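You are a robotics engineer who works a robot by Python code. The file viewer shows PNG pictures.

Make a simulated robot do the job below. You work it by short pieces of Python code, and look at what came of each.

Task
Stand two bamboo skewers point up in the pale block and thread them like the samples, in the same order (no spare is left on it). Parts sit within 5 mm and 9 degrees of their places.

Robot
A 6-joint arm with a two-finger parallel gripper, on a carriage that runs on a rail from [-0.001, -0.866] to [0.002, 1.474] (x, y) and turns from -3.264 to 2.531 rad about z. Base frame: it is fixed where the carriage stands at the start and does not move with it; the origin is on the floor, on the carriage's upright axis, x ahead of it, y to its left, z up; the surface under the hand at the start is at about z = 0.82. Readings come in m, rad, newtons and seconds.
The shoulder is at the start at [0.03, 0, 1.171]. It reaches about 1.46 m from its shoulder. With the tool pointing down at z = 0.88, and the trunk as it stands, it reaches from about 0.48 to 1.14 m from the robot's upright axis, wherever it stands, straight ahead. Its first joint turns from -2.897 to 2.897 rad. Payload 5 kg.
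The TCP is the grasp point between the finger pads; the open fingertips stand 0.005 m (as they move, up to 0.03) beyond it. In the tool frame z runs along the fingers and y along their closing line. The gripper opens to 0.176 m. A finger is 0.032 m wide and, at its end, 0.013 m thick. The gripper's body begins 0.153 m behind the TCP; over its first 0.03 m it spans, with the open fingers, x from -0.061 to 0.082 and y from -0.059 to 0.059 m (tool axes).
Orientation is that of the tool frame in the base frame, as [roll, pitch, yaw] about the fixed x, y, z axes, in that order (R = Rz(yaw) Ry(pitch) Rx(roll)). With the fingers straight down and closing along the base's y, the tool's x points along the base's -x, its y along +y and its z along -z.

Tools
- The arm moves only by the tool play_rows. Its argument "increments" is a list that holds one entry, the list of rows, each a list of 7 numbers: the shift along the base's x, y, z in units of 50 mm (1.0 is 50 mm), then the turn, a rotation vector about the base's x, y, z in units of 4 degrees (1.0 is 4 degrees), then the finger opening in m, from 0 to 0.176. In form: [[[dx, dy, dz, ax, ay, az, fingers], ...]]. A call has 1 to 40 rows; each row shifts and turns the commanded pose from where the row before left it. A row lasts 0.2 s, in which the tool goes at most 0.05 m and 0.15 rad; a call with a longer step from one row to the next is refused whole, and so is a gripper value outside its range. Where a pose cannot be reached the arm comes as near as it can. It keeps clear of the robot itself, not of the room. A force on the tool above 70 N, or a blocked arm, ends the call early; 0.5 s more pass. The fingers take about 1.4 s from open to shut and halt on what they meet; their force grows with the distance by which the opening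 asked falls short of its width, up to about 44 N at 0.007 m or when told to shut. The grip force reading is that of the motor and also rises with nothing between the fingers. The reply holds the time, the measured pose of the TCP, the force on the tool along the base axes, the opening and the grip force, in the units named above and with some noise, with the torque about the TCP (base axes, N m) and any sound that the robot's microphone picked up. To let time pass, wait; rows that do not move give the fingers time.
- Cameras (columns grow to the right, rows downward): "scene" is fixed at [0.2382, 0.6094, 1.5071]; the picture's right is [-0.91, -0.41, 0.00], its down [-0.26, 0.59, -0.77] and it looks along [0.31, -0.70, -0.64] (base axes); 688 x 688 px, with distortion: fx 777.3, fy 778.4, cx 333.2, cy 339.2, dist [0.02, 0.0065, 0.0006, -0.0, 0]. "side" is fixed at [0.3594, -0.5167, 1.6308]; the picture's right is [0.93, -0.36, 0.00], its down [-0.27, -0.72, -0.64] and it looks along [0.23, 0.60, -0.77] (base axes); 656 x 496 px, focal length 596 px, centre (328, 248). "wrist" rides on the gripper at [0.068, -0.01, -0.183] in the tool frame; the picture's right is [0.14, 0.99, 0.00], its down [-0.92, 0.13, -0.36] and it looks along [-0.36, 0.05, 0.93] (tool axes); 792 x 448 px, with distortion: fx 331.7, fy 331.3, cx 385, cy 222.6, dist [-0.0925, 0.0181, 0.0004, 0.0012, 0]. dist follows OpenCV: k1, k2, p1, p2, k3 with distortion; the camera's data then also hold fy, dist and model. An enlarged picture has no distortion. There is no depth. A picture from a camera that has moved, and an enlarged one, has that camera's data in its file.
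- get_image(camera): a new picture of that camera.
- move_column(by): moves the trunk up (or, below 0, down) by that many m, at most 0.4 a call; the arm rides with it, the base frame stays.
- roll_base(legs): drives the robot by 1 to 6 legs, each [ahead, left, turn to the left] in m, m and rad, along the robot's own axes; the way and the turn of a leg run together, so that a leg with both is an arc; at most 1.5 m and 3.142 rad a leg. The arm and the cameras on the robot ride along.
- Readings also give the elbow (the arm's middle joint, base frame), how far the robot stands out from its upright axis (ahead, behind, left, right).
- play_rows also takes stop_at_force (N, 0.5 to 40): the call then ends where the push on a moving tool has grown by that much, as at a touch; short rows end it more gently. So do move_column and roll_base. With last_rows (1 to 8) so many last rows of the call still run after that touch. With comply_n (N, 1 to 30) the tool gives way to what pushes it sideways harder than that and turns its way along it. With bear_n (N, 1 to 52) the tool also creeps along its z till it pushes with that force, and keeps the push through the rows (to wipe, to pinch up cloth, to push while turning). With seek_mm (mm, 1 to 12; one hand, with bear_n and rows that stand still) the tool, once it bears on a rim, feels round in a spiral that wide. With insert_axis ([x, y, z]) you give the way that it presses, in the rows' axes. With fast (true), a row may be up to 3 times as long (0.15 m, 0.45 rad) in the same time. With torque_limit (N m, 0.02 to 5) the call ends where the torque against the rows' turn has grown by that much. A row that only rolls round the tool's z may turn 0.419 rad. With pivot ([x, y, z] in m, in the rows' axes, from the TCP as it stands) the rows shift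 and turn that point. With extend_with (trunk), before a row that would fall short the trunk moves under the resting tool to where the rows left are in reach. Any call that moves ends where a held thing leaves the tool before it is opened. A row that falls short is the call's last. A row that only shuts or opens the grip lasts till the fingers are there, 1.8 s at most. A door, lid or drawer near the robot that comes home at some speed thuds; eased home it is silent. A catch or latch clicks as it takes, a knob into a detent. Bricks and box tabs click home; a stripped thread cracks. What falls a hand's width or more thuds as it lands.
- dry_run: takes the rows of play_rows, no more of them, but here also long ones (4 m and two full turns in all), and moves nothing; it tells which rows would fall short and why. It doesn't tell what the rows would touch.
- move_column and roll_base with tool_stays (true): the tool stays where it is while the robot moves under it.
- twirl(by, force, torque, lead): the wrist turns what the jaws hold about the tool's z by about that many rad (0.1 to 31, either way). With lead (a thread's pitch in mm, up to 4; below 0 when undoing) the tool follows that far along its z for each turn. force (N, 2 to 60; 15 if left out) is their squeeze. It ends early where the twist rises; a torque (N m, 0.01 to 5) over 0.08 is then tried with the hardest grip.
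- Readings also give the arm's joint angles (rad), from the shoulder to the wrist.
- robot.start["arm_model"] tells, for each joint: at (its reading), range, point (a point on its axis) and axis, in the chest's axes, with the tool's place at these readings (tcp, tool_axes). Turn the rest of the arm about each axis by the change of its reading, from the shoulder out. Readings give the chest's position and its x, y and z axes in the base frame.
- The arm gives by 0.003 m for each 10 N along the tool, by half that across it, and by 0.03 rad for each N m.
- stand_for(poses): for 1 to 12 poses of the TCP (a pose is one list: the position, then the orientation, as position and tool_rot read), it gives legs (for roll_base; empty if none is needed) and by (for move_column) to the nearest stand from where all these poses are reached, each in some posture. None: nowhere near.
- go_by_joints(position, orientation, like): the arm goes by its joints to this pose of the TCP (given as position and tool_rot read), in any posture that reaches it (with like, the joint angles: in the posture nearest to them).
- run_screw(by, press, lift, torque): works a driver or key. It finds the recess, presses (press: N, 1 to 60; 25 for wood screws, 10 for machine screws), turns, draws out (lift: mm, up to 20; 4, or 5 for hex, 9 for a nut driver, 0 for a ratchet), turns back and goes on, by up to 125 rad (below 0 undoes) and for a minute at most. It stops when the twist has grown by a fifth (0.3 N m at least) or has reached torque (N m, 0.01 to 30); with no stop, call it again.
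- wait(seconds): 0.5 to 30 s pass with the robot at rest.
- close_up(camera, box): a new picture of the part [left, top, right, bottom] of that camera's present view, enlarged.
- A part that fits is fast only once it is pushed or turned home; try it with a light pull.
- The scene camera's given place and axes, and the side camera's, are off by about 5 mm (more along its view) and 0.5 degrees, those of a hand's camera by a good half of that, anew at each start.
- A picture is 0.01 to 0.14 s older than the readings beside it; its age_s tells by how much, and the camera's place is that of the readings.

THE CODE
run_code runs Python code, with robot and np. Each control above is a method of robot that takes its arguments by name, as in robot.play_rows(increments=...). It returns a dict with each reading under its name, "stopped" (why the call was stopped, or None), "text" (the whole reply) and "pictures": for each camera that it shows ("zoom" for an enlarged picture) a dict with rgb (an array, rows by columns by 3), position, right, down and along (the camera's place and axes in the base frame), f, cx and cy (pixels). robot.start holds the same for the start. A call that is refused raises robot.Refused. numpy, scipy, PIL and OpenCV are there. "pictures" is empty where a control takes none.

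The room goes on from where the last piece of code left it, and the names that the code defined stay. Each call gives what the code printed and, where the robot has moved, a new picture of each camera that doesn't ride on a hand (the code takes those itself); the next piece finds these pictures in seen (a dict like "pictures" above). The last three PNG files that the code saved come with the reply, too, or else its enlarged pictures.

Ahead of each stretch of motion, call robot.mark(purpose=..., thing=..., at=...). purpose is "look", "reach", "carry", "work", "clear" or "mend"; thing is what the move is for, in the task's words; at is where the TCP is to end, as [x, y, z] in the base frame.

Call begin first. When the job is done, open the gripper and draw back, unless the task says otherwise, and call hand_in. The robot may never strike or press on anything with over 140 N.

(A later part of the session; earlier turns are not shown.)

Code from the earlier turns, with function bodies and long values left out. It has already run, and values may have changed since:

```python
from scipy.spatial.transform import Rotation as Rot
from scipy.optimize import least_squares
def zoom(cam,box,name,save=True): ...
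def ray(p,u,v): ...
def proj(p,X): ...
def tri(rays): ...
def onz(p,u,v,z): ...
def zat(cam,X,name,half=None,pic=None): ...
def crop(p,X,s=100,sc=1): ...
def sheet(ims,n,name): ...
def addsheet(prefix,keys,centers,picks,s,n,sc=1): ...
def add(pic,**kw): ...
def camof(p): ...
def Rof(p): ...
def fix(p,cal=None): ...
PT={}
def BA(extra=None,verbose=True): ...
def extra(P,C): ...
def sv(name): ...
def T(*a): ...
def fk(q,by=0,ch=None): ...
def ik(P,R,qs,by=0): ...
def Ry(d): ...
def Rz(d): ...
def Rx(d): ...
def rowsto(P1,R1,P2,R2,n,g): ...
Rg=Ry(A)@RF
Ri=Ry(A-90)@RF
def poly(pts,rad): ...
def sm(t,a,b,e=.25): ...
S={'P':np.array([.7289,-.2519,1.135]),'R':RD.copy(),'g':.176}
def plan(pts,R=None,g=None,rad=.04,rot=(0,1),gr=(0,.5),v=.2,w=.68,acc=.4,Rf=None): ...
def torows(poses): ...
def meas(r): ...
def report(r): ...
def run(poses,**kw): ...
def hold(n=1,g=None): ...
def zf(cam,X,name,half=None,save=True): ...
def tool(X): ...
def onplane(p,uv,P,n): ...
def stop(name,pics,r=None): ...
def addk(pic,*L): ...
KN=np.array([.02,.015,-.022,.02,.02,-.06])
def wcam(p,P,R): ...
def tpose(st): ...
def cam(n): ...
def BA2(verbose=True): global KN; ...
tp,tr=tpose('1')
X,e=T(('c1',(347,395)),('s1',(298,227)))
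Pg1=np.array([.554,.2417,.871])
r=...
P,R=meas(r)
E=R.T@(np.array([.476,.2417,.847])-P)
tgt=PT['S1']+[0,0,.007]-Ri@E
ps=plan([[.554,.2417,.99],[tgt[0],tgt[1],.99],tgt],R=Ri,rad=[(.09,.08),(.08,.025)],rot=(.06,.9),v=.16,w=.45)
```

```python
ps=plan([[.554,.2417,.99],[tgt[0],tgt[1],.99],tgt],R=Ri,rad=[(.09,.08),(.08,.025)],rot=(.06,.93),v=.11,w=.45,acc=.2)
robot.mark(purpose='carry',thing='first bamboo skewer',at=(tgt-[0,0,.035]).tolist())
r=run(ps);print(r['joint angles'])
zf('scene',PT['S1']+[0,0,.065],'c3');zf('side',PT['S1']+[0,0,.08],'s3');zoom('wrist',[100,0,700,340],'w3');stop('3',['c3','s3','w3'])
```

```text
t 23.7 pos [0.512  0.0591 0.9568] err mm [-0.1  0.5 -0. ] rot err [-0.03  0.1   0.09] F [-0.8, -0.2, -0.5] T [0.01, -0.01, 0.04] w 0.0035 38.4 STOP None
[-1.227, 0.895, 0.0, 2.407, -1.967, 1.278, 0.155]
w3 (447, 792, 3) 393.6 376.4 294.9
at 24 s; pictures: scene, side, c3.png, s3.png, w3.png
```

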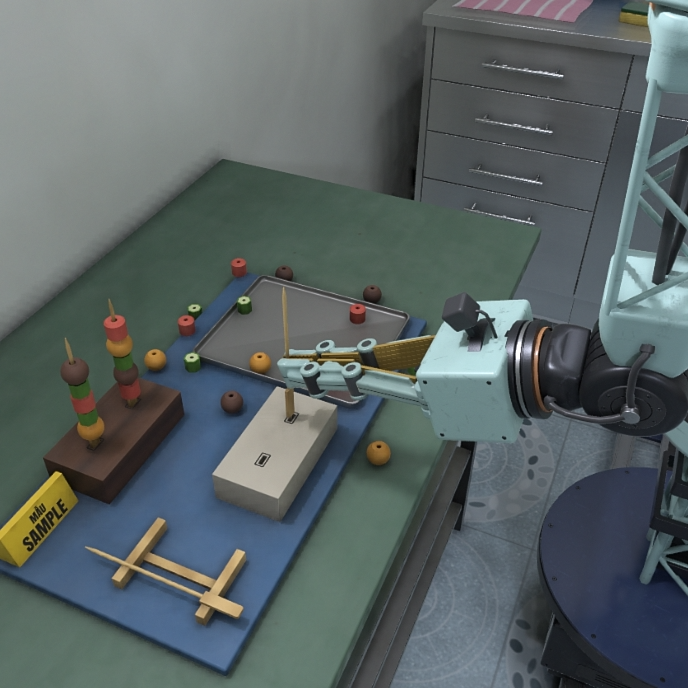

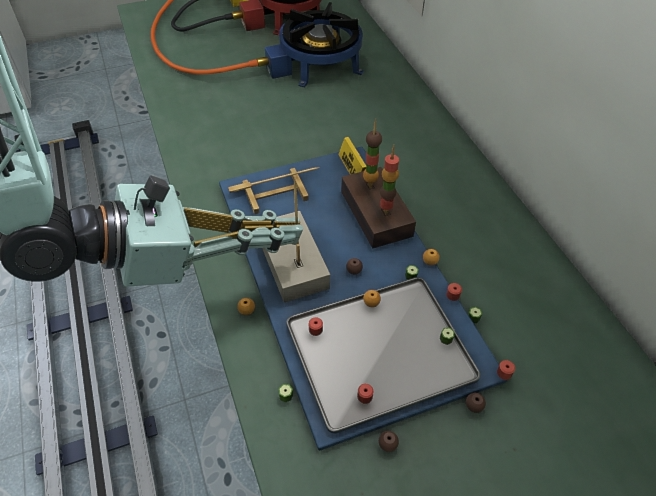

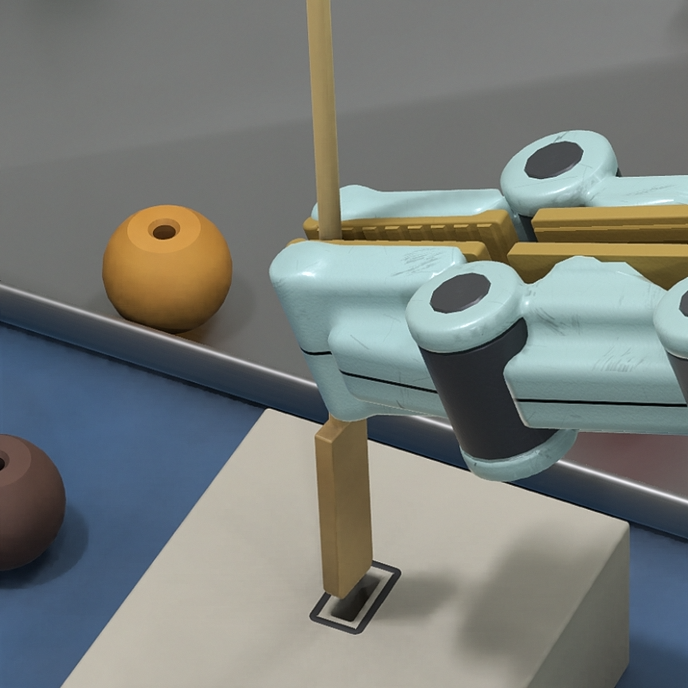

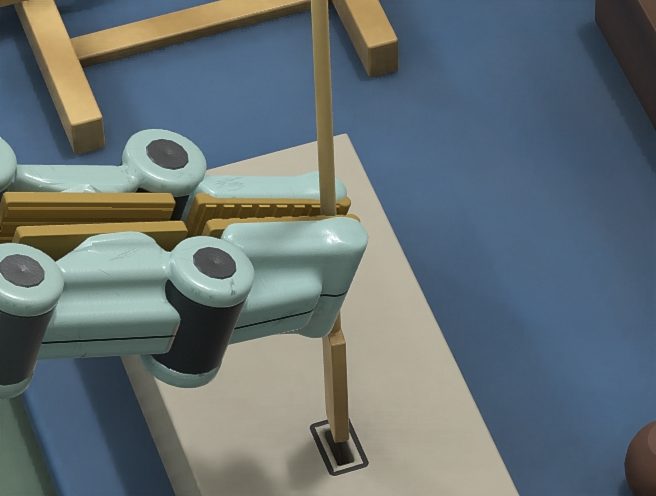

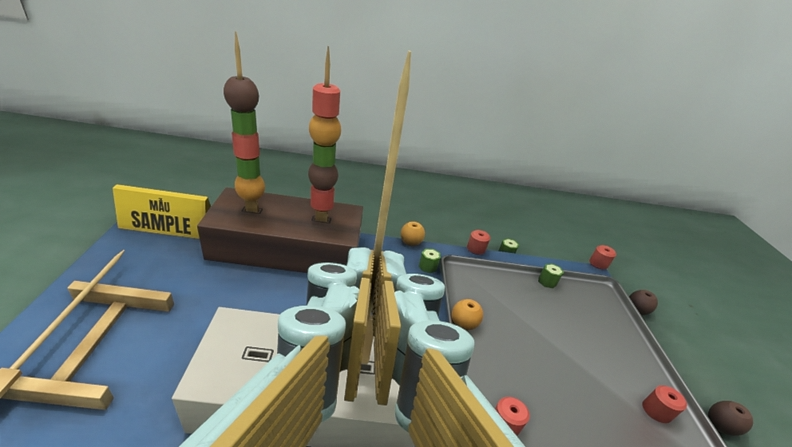

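```python
addk('c3',(0,1,-1,460,292.5),(0,1,1,554,159.5))
addk('s3',(0,1,-1,167,153.5),(0,1,1,214,262.5),(1,1,1,22,270.5))
addk('w3',(0,1,-1,332,268.5),(1,1,-1,312,317),(0,1,1,420.5,280),(1,1,1,442,333))
add('w3',TA=(236.5,32),TB=(328,46),T2=(123.5,250.5),K3=(217.5,308.5),S2=(257,353.5),O1=(469,305.5),R1=(513.5,408.5),R2=(671,398),G2=(553,268.5),G1=(430.5,253),R4=(605,250),B2=(739,413))
BA2(False);print(PT['S1'],PT['S2'])
from PIL import ImageDraw
def overlay(n,segs,X,s=100,sc=3,col=(0,255,255)):
    p=cam(n);u,v=np.round(proj(p,X));im=crop(p,X,s,sc);d=ImageDraw.Draw(im)
    for sg in segs:
        uv=(proj(p,np.array(sg))-[u-s,v-s]+.5)*sc-.5;d.line([tuple(x) for x in uv],fill=col,width=1)
    return im
def paddle(B):
    B=np.array(B);o=[]
    for x in [-.002,.002]: o.append([B+[x,y,z] for y,z in [(-.005,0),(.005,0),(.006,.002),(.006,.042),(-.006,.042),(-.006,.002),(-.005,0)]])
    return o
B=PT['S1']+[0,0,.007]
zf('scene',B+[0,0,.17],'c3t',save=False);zf('side',B+[0,0,.17],'s3t',save=False)
ims=[overlay(n,paddle(B),B+[0,0,.02],110,2.5) for n in ['c3','s3']]+[overlay(n,[[B+[0,0,.15],B+[0,0,.18]]],B+[0,0,.175],55,5) for n in ['c3t','s3t']]
sheet(ims,2,'ov.png')
zoom('wrist',[235,60,375,170],'w3s')
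```

```text
scene [ 0.0022 -0.0022 -0.0067  0.0034  0.0019  0.0012]
side [ 0.0047  0.0044  0.0008  0.0036  0.0019 -0.0049]
wrist [ 0.0019 -0.0027  0.0012 -0.0004 -0.0023  0.0058]
stop 0 [ 0.24 -0.14 -0.03 -0.   -0.41 -0.47 -0.   -0.  ]
stop 0b [ 0.25  0.22 -0.04 -0.25 -0.38 -0.96  0.   -0.  ]
stop 1 [-0.59  0.24 -0.03  1.44 -0.71  0.11  0.36  1.27]
stop 2 [-0.09 -0.51  0.65 -0.15  0.05 -0.13 -0.32 -0.9 ]
stop 3 [ 0.08  0.18 -0.46 -1.46 -0.19 -0.5  -0.04 -0.25]
KN [ 0.0171  0.0176 -0.0182  0.017   0.0189 -0.0681] [0.3  0.09 0.19 0.2  0.03 0.44 0.12 0.31 0.12 0.16 0.1  0.18 0.03 0.22
 0.21 0.27 0.36 0.47 0.05 0.15 0.1  0.27 0.12 0.32 0.25]
[0.535  0.0583 0.8711] [0.5353 0.1282 0.8712]
w3s (447, 792, 3) 1264.9 714.0 648.4
at 24 s; pictures: ov.png, w3s.png
```

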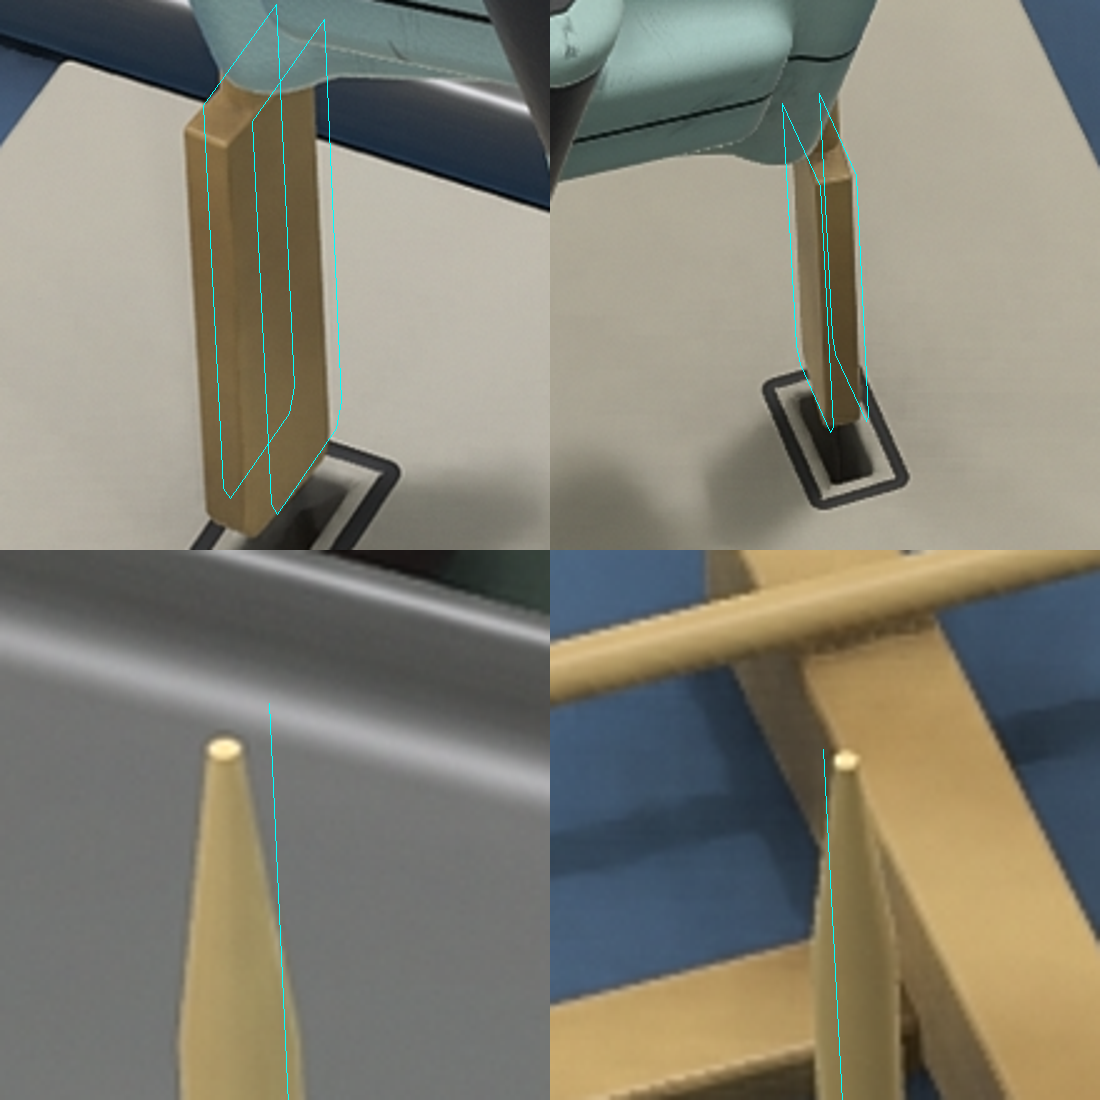

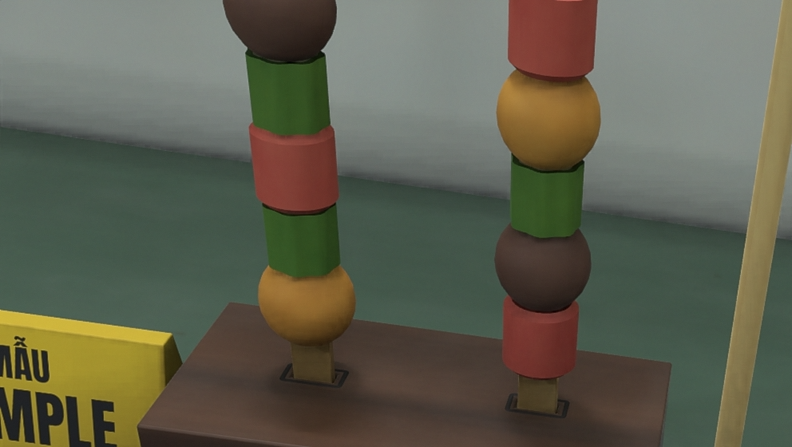

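```python
def unc(n,X,s,sc,pk):
    u,v=np.round(proj(cam(n),X));w=int(2*s*sc)
    return (u-s+(pk[0]%w+.5)/sc-.5, v-s+(pk[1]%w+.5)/sc-.5)
def fitpad(cn,sn,B,tips,corners,edges):
    tip,e=T(*[(n,unc(n,B+[0,0,.175],55,5,pk)) for n,pk in zip([cn+'t',sn+'t'],tips)]);print('tip',tip,e)
    def pose(x):
        R=Rot.from_rotvec([x[0],x[1],0]).as_matrix()@Rot.from_rotvec([0,0,x[2]]).as_matrix();return tip-R[:,2]*.18,R
    def f(x):
        b,R=pose(x);r=[]
        for n,sx,sy,pk in corners:
            o,d=ray(cam(n),*unc(n,B+[0,0,.02],110,2.5,pk));r+=list(.5*np.cross(b+R@[sx*(.002-x[3]),sy*(.006-x[3]),.042+x[4]]-o,d))
        for n,sx,sy,pk in edges:
            o,d=ray(cam(n),*unc(n,B+[0,0,.02],110,2.5,pk));nn=np.cross(d,R[:,2]);r.append((b+R@[sx*(.002-x[3]),sy*(.006-x[3]),0]-o)@nn/np.linalg.norm(nn))
        return np.array(r)*1000
    s=least_squares(f,np.zeros(5),x_scale=[.01,.01,.01,.001,.001]);b,R=pose(s.x)
    print('bottom',b,'tilt/yaw deg',np.degrees(s.x[:3]),s.x[3:],np.round(s.fun,2));return b,R
b_,R_=fitpad('c3','s3',B,[(224.5,748),(846,761)],[('c3',1,1,(185,128)),('c3',-1,1,(229,143)),('s3',-1,-1,(816,182)),('s3',1,-1,(852,176))],
 [('c3',-1,-1,(315,100)),('c3',-1,-1,(330,430)),('c3',1,1,(184,140)),('c3',1,1,(206,505)),('s3',-1,1,(795,170)),('s3',-1,1,(802,345)),('s3',1,-1,(853,185)),('s3',1,-1,(861,405))])
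sheet([overlay(n,[[b_+R_@p for p in sg] for sg in paddle([0,0,0])],B+[0,0,.02],110,2.5) for n in ['c3','s3']],2,'ov.png')
```

```text
tip [0.5363 0.0591 1.0563] [0.05 0.05]
bottom [0.5354 0.06   0.8764] tilt/yaw deg [ 0.3149  0.2824 -5.5716] [0.0001 0.0002] [ 0.04  0.05 -0.02 -0.04  0.02 -0.04  0.05  0.01  0.02 -0.01  0.01  0.01
 -0.02  0.02  0.06 -0.03 -0.09  0.05 -0.05  0.02]
at 24 s; pictures: ov.png
```

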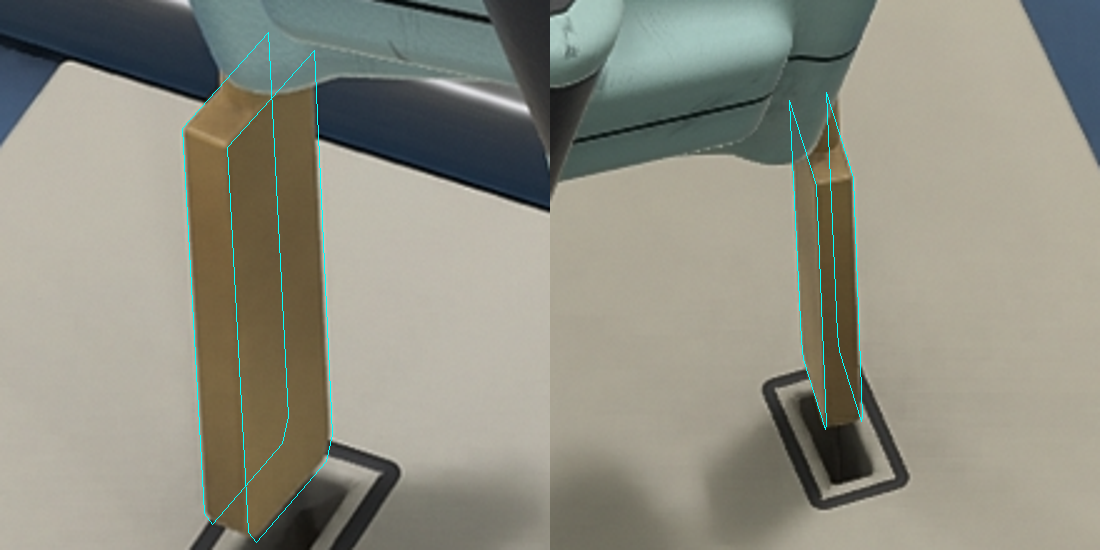

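```python
dR=Rz(-.15)@R_.T
B=PT['S1']+[0,0,.0015]
Pn=B+dR@(S['P']-b_);Rn=dR@S['R']
ps=plan([Pn],R=Rn,v=.05,w=.2,acc=.2)
print(len(ps),robot.dry_run(increments=[torows(ps)+[[0,0,-.7,0,0,0,0],[-.8,0,.3,0,0,0,0]]])['text'])
r=run(ps)
def padlook(t,B):
    zf('scene',B+[0,0,.05],'c'+t,save=False);zf('side',B+[0,0,.07],'s'+t,save=False)
    zf('scene',B+[0,0,.17],'c'+t+'t',save=False);zf('side',B+[0,0,.17],'s'+t+'t',save=False)
    ims=[overlay(n+t,paddle(B),B+[0,0,.02],110,2.5) for n in 'cs']+[overlay(n+t+'t',[[B+[0,0,.15],B+[0,0,.18]]],B+[0,0,.175],55,5) for n in 'cs']
    sheet(ims,2,'ov.png')
padlook('4',B)
```

```text
4 every row is in reach
t 24.7 pos [0.5117 0.0555 0.9533] err mm [0.2 0.4 0.4] rot err [-0.09  0.26  0.05] F [-0.1, 0.0, 0.5] T [-0.01, -0.04, 0.02] w 0.0035 38.3 STOP None
at 25 s; pictures: scene, side, ov.png
```

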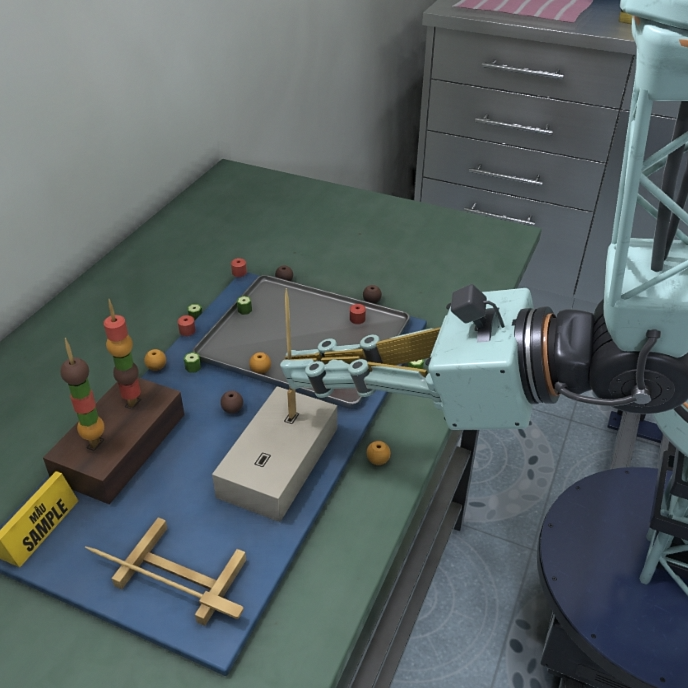

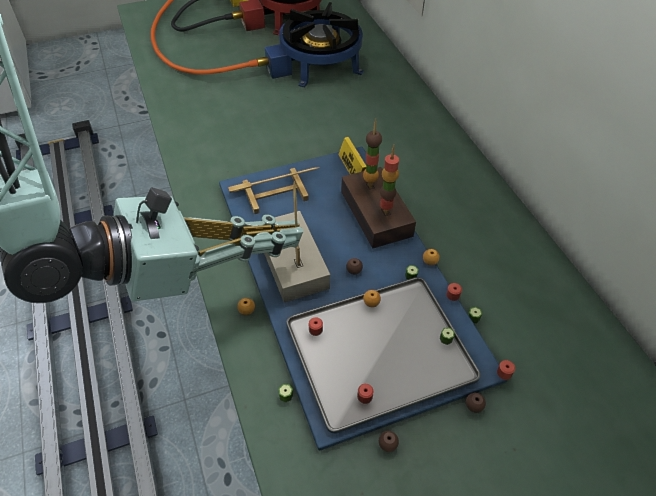

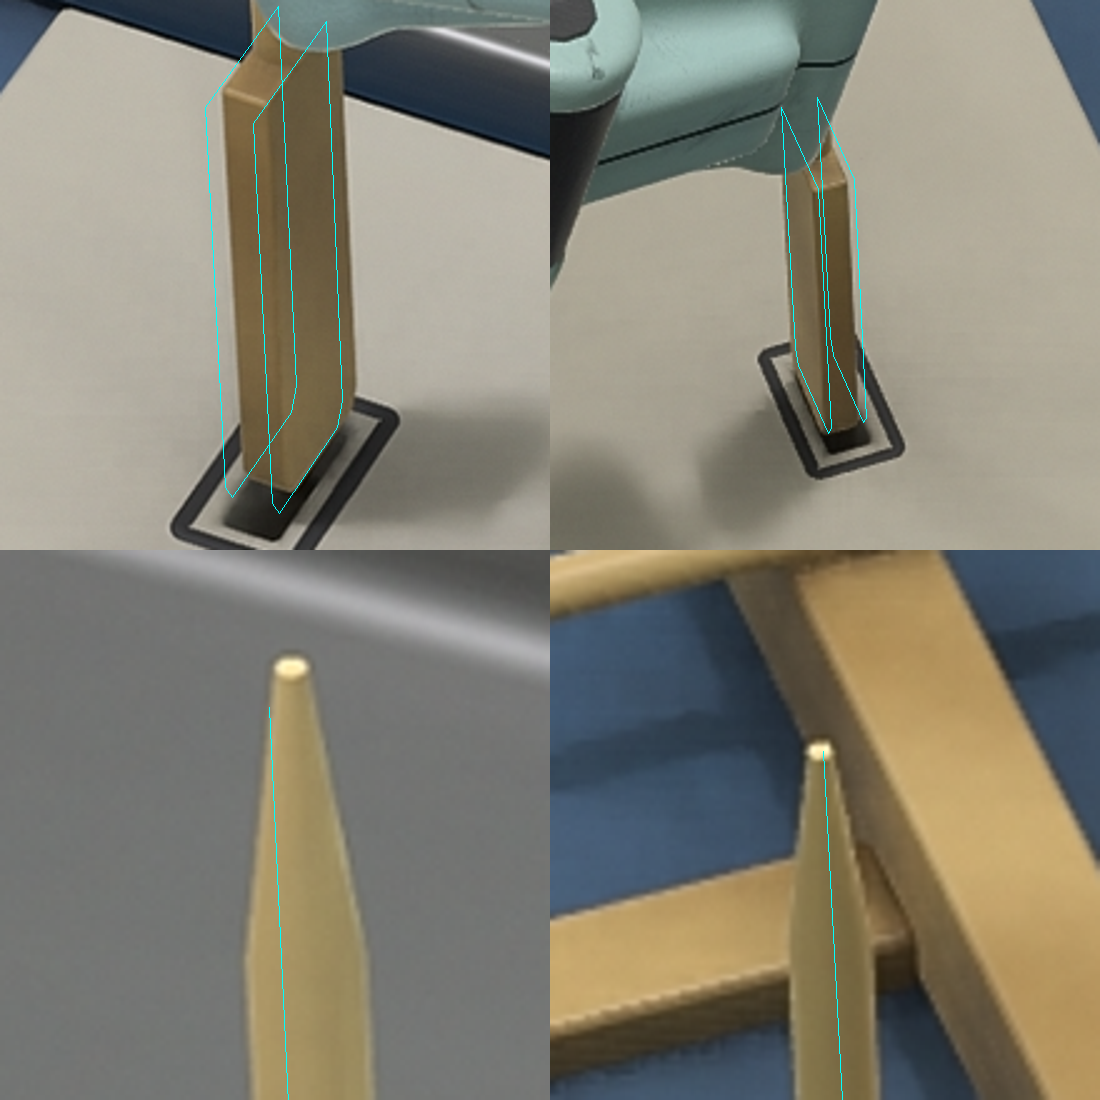

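```python
b_,R_=fitpad('c4','s4',B,[(291,667),(820,751)],[('c4',1,1,(223,90)),('c4',-1,1,(268,103)),('s4',-1,-1,(814,188)),('s4',1,-1,(847,180))],
 [('c4',-1,-1,(342,70)),('c4',-1,-1,(357,385)),('c4',1,1,(222,100)),('c4',1,1,(243,465)),('s4',-1,1,(783,185)),('s4',-1,1,(791,345)),('s4',1,-1,(848,190)),('s4',1,-1,(858,405))])
d=(PT['S1']-b_)*[1,1,0];print(d)
r=run(plan([S['P']+d*.8-[0,0,.002],S['P']+d*.8-[0,0,.034]],rad=.001,v=.012,acc=.03),stop_at_force=7)
padlook('5',PT['S1']-[0,0,.028])
```

```text
tip [0.5346 0.0573 1.0537] [0.05 0.05]
bottom [0.5341 0.0574 0.8737] tilt/yaw deg [ 0.0259  0.1652 -0.699 ] [0.0001 0.0002] [ 0.02  0.03 -0.02 -0.04  0.01 -0.03  0.03 -0.03 -0.02 -0.02  0.03  0.02
  0.02 -0.02  0.05 -0.01 -0.04  0.03  0.01 -0.02]
[ 0.0009  0.0009 -0.    ]
t 28.6 pos [0.513  0.057  0.9243] err mm [0.7 1.2 5.4] rot err [ 0.02 -0.02  0.04] F [0.0, 0.6, 1.2] T [0.01, -0.08, 0.01] w 0.0035 39.5 STOP stopped in row 17: the force on the tool changed by as much as was asked; the commanded pose now lies on the row's line, as far along as the tool got
clock: 28.6
position: [0.513, 0.057, 0.9243]
tool_rot: [3.126, -1.227, 0.11]
contact_force: [0.0, 0.6, 1.2]
ft_torque: [0.01, -0.08, 0.01]
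gripper_width: 0.0035
grip_force: 39.5
joint angles: [-1.203, 0.972, 0.0, 2.45, -2.101, 1.361, 0.251]
elbow: [0.2329, 0.1056, 1.5003]
joints allow a turn about the tool's z of: [2.618, -3.142]
trunk travel left (down, up): [-0.138, 0.212]
robot x, y, heading: [0.0001, -0.4124, -0.002]
stands out: [0.544, 0.247, 2.12, 0.68]
chest position: [-0.0007, -0.4181, 1.1722]
chest axes: [[1.0, -0.0001, 0.0], [0.0001, 1.0, 0.0], [0.0, 0.0, 1.0]]
stopped in row 17: the force on the tool changed by as much as was asked; the commanded pose now lies on the row's line, as far along as the tool got
at 29 s; pictures: scene, side, ov.png
```

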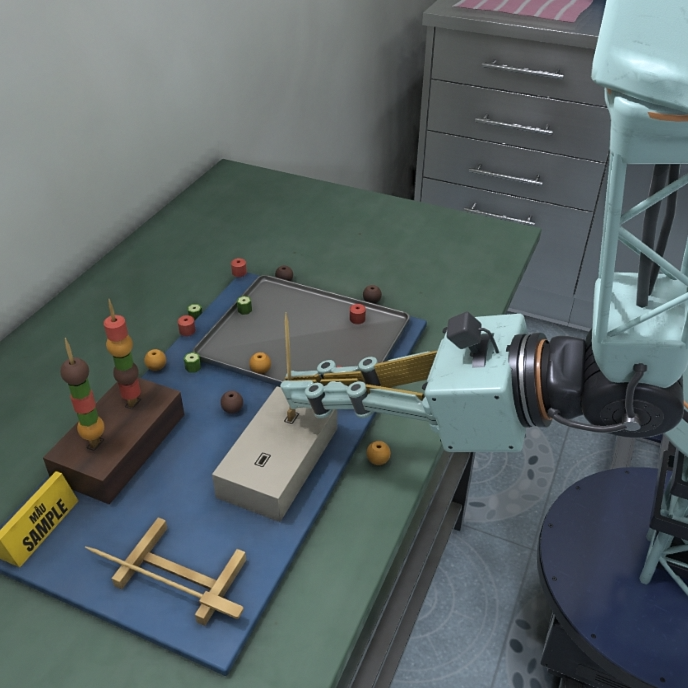

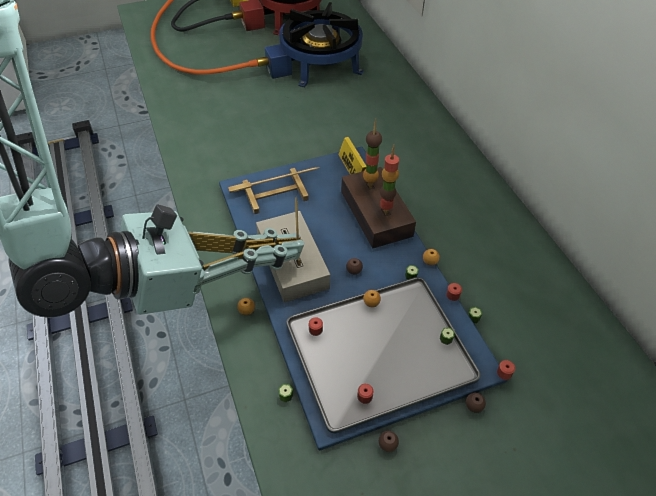

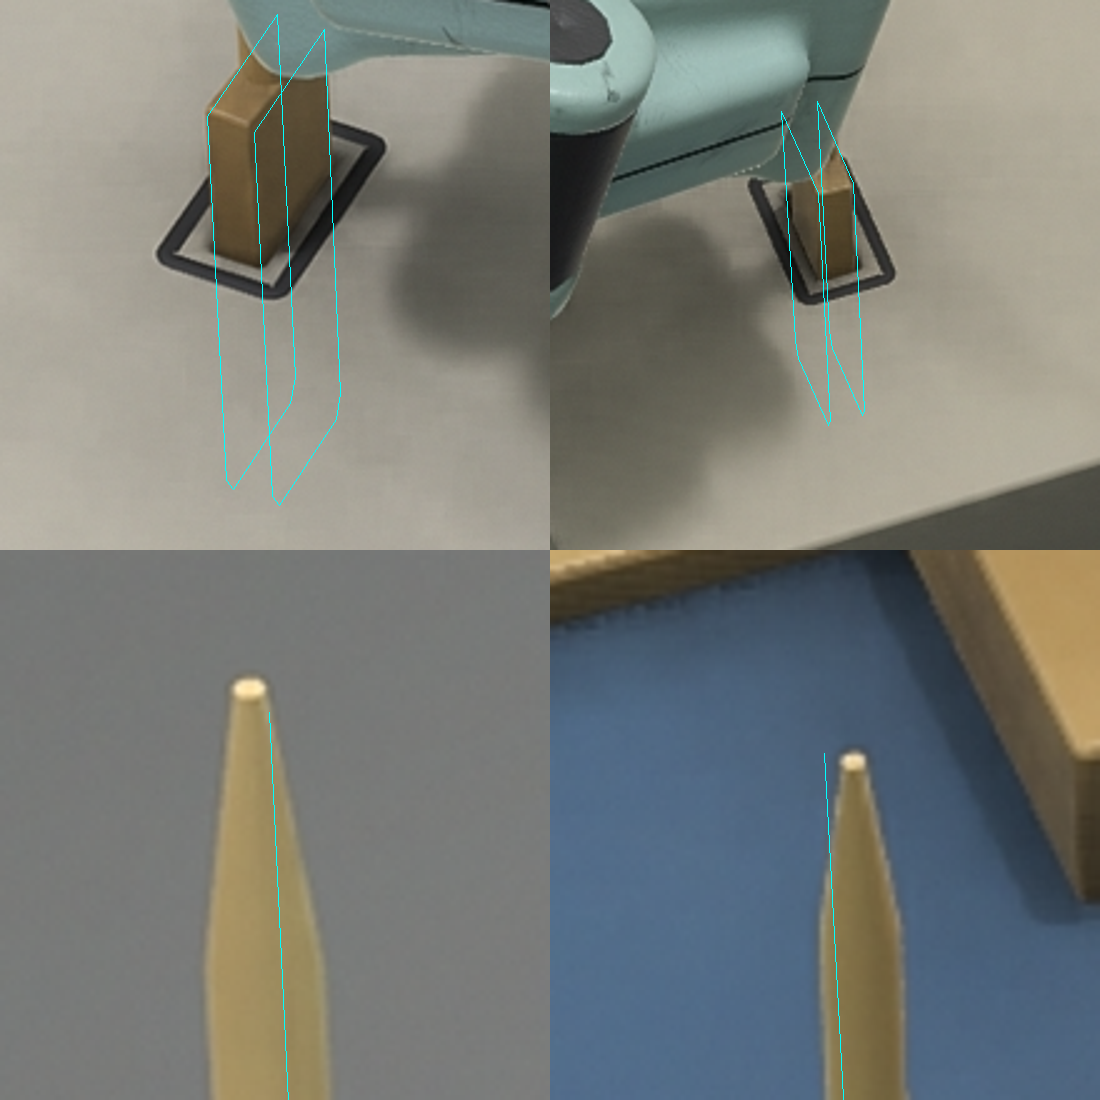

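```python
B=PT['S1']-[0,0,.028]
print('tip',T(*[(n,unc(n,B+[0,0,.175],55,5,pk)) for n,pk in zip(['c5t','s5t'],[(249.5,688),(853,761)])]),PT['TA'],PT['TB'])
def gdist(P,R,g,X):
    L=(np.atleast_2d(X)-P)@R;L[:,1]=abs(L[:,1])
    def box(lo,hi): return np.linalg.norm(np.maximum(0,np.maximum(np.array(lo)-L,L-np.array(hi))),axis=1)
    h=g/2;ds=[box([-.016,h,-.01],[.016,h+.016,.03]),box([-.018,h,-.08],[.018,h+.03,-.007]),box([-.065,0,-.4],[.09,.062,-.153])]
    for t in np.linspace(0,1,8):
        y=(h+.019)*(1-t)+.045*t;z=-.068*(1-t)-.16*t;ds.append(box([-.018,y-.018,z-.008],[.018,y+.012,z+.008]))
    return np.min(ds,0)
def col(x,y,z0,z1): return np.array([[x,y,z] for z in np.arange(z0,z1+.001,.004)])
def rect(x0,x1,y0,y1,z): return np.array([[x,y,z] for x in np.linspace(x0,x1,17) for y in np.linspace(y0,y1,31)])
OB={'sampA':(col(.7153,.1823,.87,1.023),.014),'sampB':(col(.7151,.1122,.87,1.023),.014),'pale':(rect(.495,.575,.018,.168,.871),0),'dark':(rect(.675,.755,.072,.222,.871),0),'sk1':(col(.535,.0583,.87,1.024),.003)}
def clear(ps,skip=()):
    full=[];prev=(S['P'],S['R'],S['g'])
    for p in ps:
        rv=Rot.from_matrix(p[1]@prev[1].T).as_rotvec()
        for t in [.25,.5,.75,1]: full.append((prev[0]+(p[0]-prev[0])*t,Rot.from_rotvec(rv*t).as_matrix()@prev[1],p[2]))
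        prev=p
    o={k:round(1000*(min(gdist(*p,X).min() for p in full)-rr),1) for k,(X,rr) in OB.items() if k not in skip}
    print('clear mm',{k:float(v) for k,v in o.items() if v<40},'rows',len(ps));return min(o.values())
Pg2=np.array([.554,.2848,.8712]);pre=Pg2-.025*Rg[:,2]
back=S['P']+np.array([-.03,-.003,.008])
ps=hold(1,.018)+plan([back,[.50,.17,.96],pre-.04*Rg[:,2],pre],R=Rg,g=.018,rad=[(.012,.03),.07,(.05,.025)],rot=(.05,.88),gr=(0,1),v=.18,w=.55)
clear(ps);print(robot.dry_run(increments=[torows(ps)])['text'])
```

```text
tip (array([0.5362, 0.0574, 1.0231]), array([0.07, 0.07])) [0.7156 0.1822 1.0232] [0.7152 0.1125 1.0232]
clear mm {'sampA': 24.0, 'pale': 28.0, 'sk1': 3.5} rows 20
every row is in reach
at 29 s; pictures: scene, side
```

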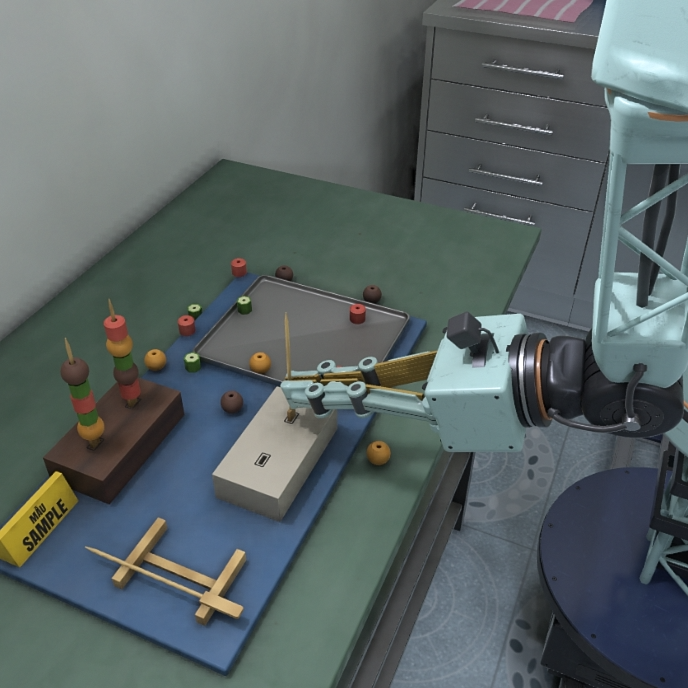

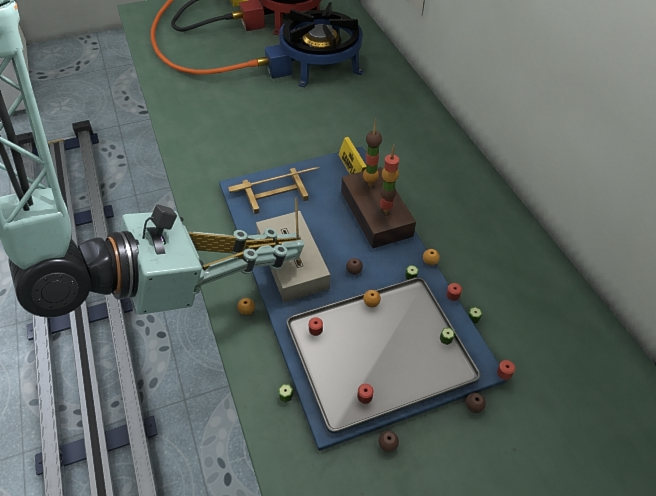

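```python
back=S['P']+np.array([-.026,-.0025,.008])
robot.mark(purpose='clear',thing='first bamboo skewer',at=back.tolist())
r=run(hold(1,.018)+plan([back],g=.018,v=.1))
robot.mark(purpose='reach',thing='second bamboo skewer',at=Pg2.tolist())
ps=plan([[.50,.17,.96],pre-.04*Rg[:,2],pre],R=Rg,rad=[.07,(.05,.025)],rot=(0,.88),v=.15,w=.5,acc=.3)
if clear(ps)>8:
    r=run(ps)
    zf('scene',[.55,.285,.885],'c6');zoom('wrist',[300,150,470,266],'w6');zf('side',[.55,.285,.885],'s6');stop('6',['c6','w6','s6'])
```

```text
t 30.2 pos [0.4871 0.0538 0.9306] err mm [ 0.1 -0.7 -1.7] rot err [0. 0. 0.] F [0.2, 0.3, 1.1] T [-0.01, -0.01, 0.03] w 0.018 0.1 STOP None
clear mm {'sampA': 23.6, 'pale': 36.4, 'sk1': 6.0} rows 21
at 30 s; pictures: scene, side
```

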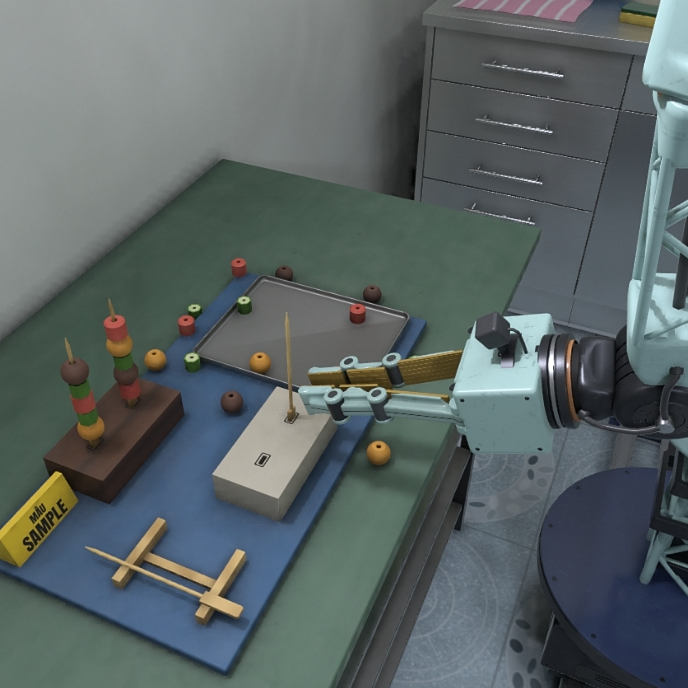

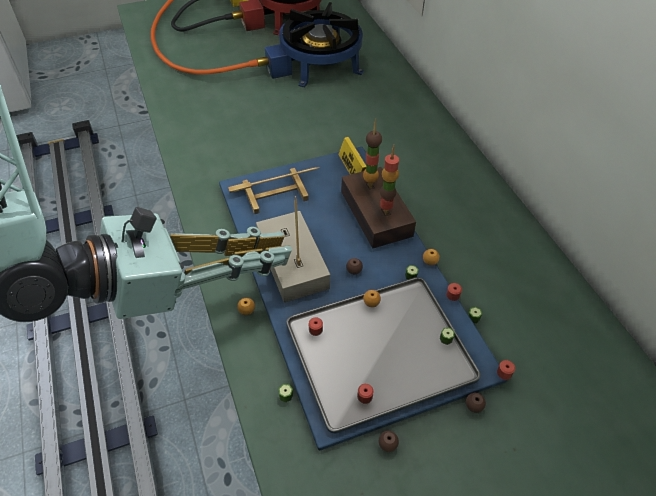

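```python
ps=plan([[.472,.15,.96],pre-.04*Rg[:,2],pre],R=Rg,rad=[.07,(.05,.025)],rot=(0,.9),v=.15,w=.5,acc=.3)
print(robot.dry_run(increments=[torows(ps)])['text'])
if clear(ps)>8:
    r=run(ps)
    zf('scene',[.55,.285,.885],'c6');zoom('wrist',[300,170,470,266],'w6');zf('side',[.55,.285,.885],'s6');stop('6',['c6','w6','s6'])
```

```text
every row is in reach
clear mm {'sampA': 24.4, 'pale': 36.4, 'sk1': 12.1} rows 21
t 35.0 pos [0.5633 0.2847 0.8928] err mm [ 0.7 -0.1 -1.9] rot err [-0.19  0.28  0.07] F [0.0, -0.7, 0.2] T [0.01, 0.02, -0.02] w 0.018 0.1 STOP None
w6 (447, 792, 3) 1528.8 396.3 245.1
at 35 s; pictures: scene, side, c6.png, w6.png, s6.png
```

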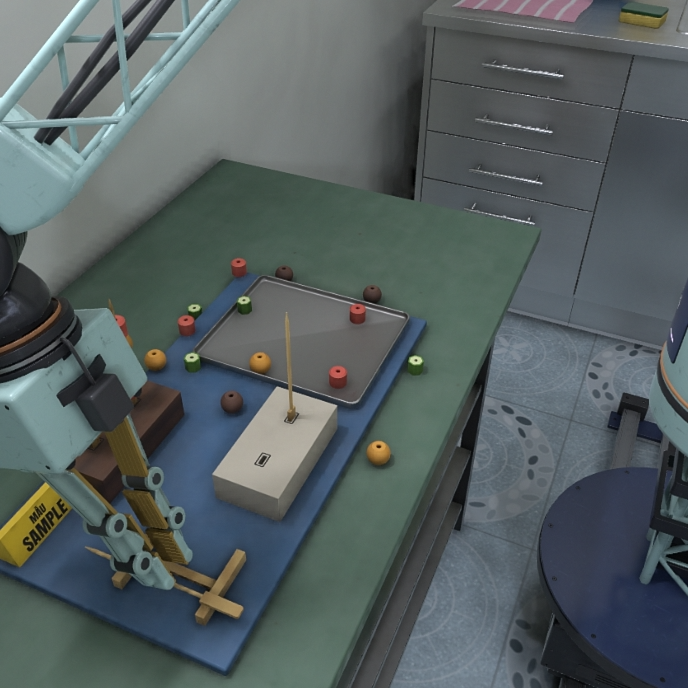

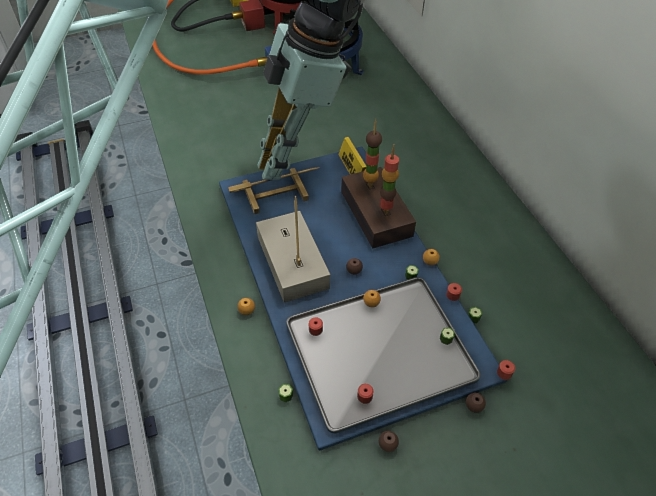

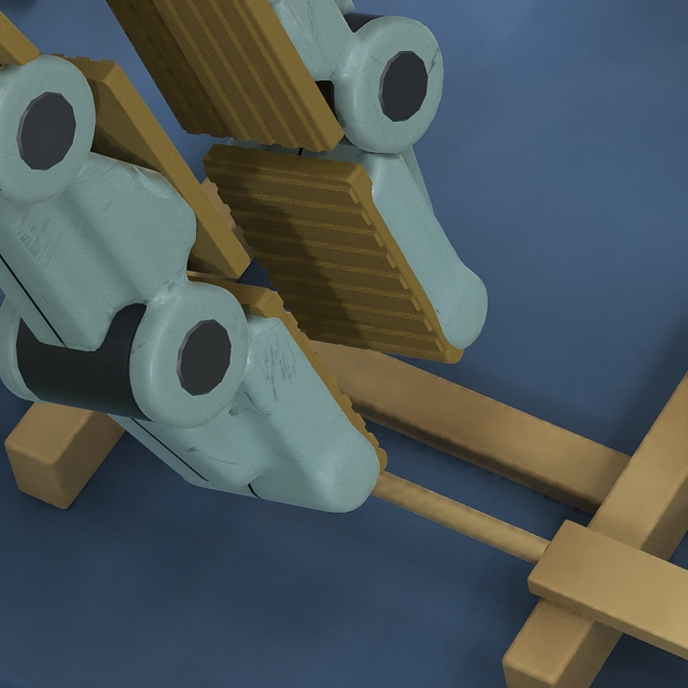

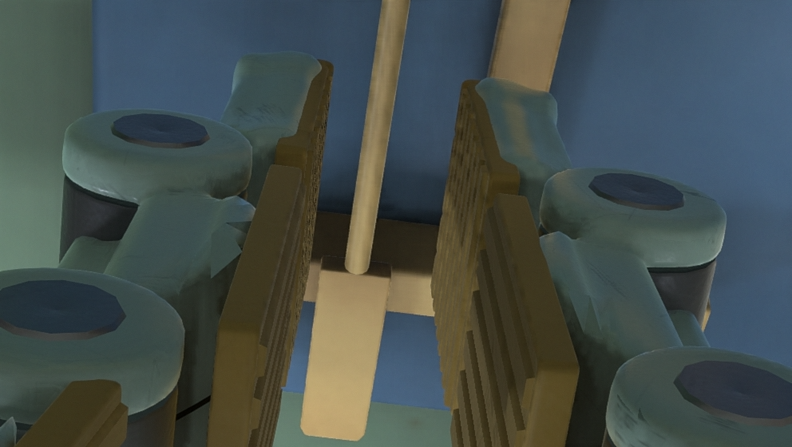

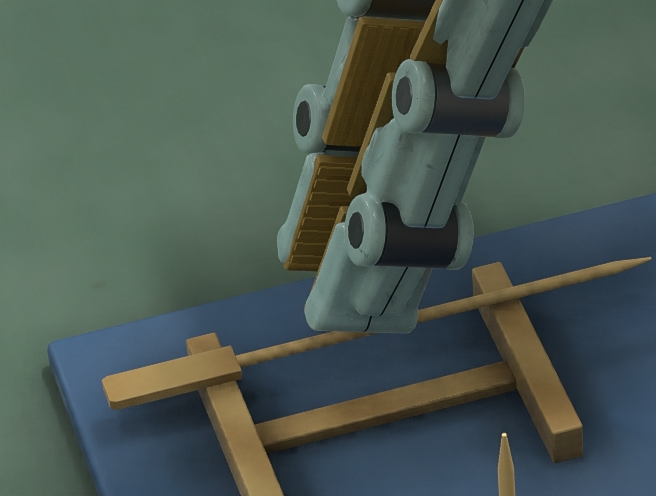

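```python
k1=T(('c6',(204,356.5)),('s6',(303.5,118.5)));k2=T(('c6',(403.5,86.5)),('s6',(356,230.5)));print(k1,k2)
tp=(k1[0]+k2[0])/2-Rg@[-KN[0],0,KN[2]];print(tp,meas(r)[0],S['P'])
k1=T(('c2',(278,319)),('s2',(254,136)));k2=T(('c2',(405.5,140)),('s2',(293.5,218.5)));print('first grasp',(k1[0]+k2[0])/2-Rg@[-KN[0],0,KN[2]])
print('paddle',onz(cam('c6'),566,519,.8492),onz(cam('c6'),528,580,.8492))
S['P']=S['P']+[0.0004,0,-.0012]   # my record of the commanded pose, after the force stop
Pg2=np.array([.554,.2848+np.clip(.2848-tp[1],-.001,.001)*.5,.8707]);print(Pg2)
r=run(plan([Pg2],v=.05,acc=.12),stop_at_force=10)
if not r['stopped']: r=run(hold(1,0.0))
zf('scene',[.53,.285,.86],'c7');zf('side',[.56,.285,.86],'s7');
```

```text
(array([0.5526, 0.3109, 0.915 ]), array([0.11, 0.11])) (array([0.5525, 0.257 , 0.9149]), array([0.07, 0.07]))
[0.5624 0.2839 0.8921] [0.5633 0.2847 0.8928] [0.5626 0.2848 0.8947]
first grasp [0.5549 0.2416 0.8715]
paddle [0.5174 0.2793 0.8492] [0.5172 0.2911 0.8492]
[0.554  0.2852 0.8707]
t 36.7 pos [0.5534 0.2843 0.8703] err mm [-0.6 -0.9 -0.4] rot err [-0.19  0.28 -0.04] F [-0.6, 0.7, 0.2] T [-0.02, 0.03, -0.01] w 0.018 0.0 STOP None
t 37.5 pos [0.5534 0.2843 0.8704] err mm [-0.6 -0.9 -0.3] rot err [-0.19  0.28 -0.04] F [0.4, 0.3, 0.7] T [0.02, 0.02, -0.03] w 0.0042 38.5 STOP None
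at 38 s; pictures: scene, side, c7.png, s7.png
```

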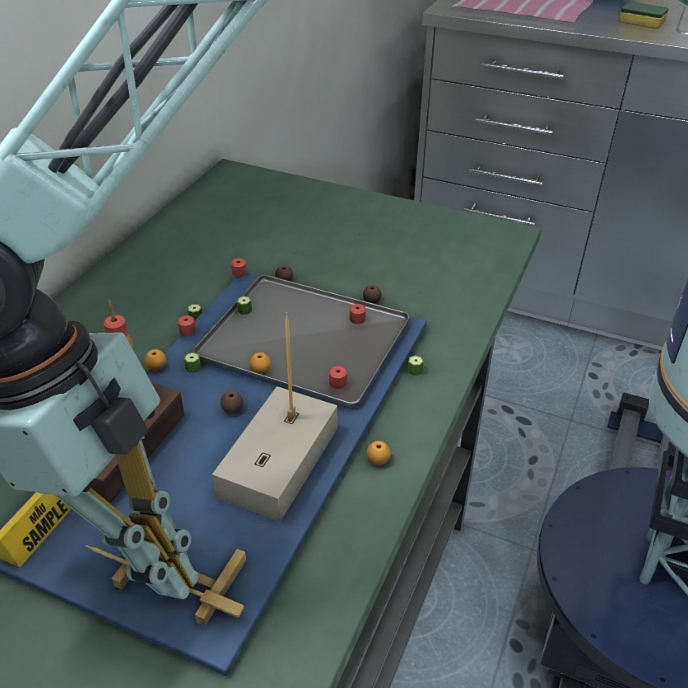

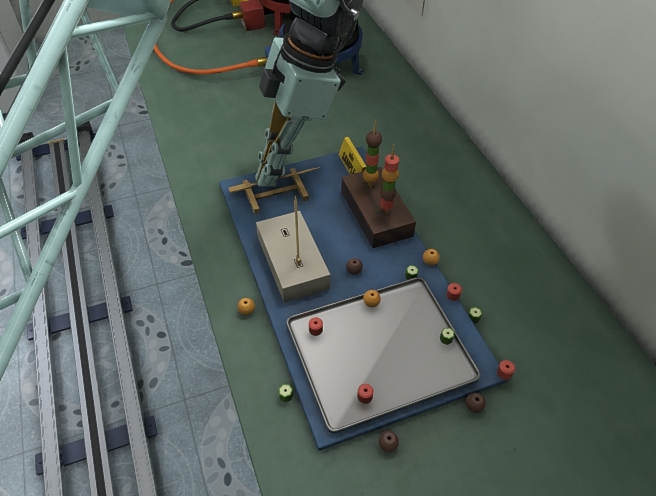

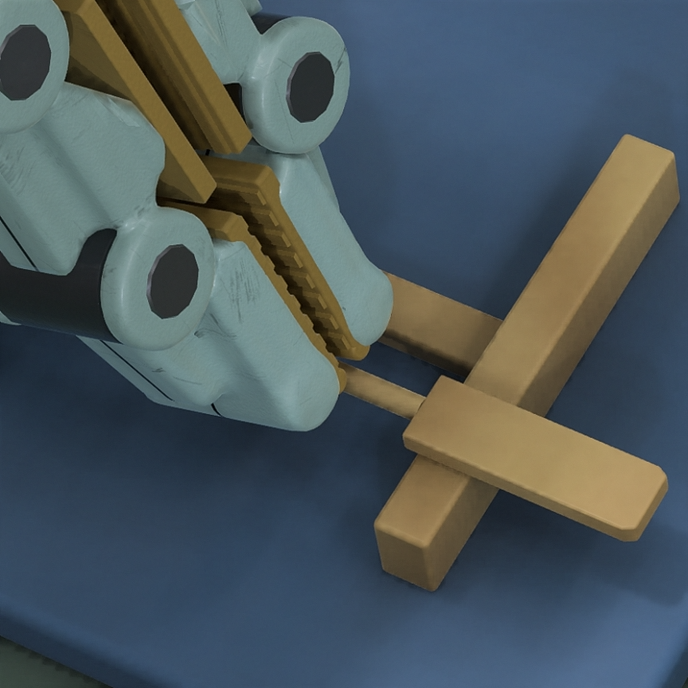

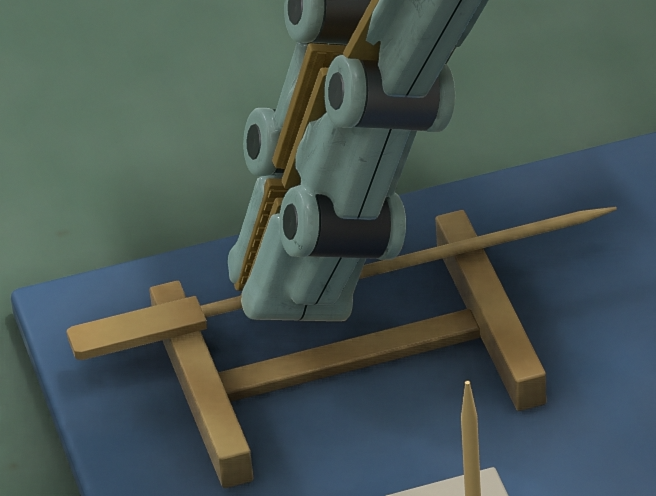

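```python
print(T(('c7',(442,375)),('s7',(207,320))),T(('c7',(402.5,435)),('s7',(198,295))))
P,R=meas(r);E=R.T@(np.array([.4758,.2843,.8472])-P);print(E)
B=PT['S2']+[0,0,.005]
tgt=B-Ri@E+[0,-.0008,.0005]
ps=plan([[.554,.2848,.985],[tgt[0],tgt[1],.985],tgt],R=Ri,rad=[(.09,.07),(.07,.025)],rot=(.06,.93),v=.11,w=.45,acc=.2)
print(robot.dry_run(increments=[torows(ps)])['text'],min((p+R_@E)[2] for p,R_,g in ps[:-3] if p[1]<.185))
if clear(ps)>8:
    robot.mark(purpose='carry',thing='second bamboo skewer',at=(tgt-[0,0,.033]).tolist())
    r=run(ps);padlook('8',B)
```

```text
(array([0.5176, 0.278 , 0.8495]), array([0.15, 0.15])) (array([0.5179, 0.2897, 0.8494]), array([0.32, 0.32]))
[-0.0647 -0.      0.0487]
every row is in reach 0.9014521833921466
clear mm {'sampA': 28.2} rows 23
t 42.5 pos [0.5113 0.1287 0.9543] err mm [-0.4  1.3  0.1] rot err [-0.21  0.1   0.06] F [0.8, -0.6, -0.5] T [-0.04, -0.03, -0.01] w 0.0035 39.0 STOP None
at 43 s; pictures: scene, side, ov.png
```

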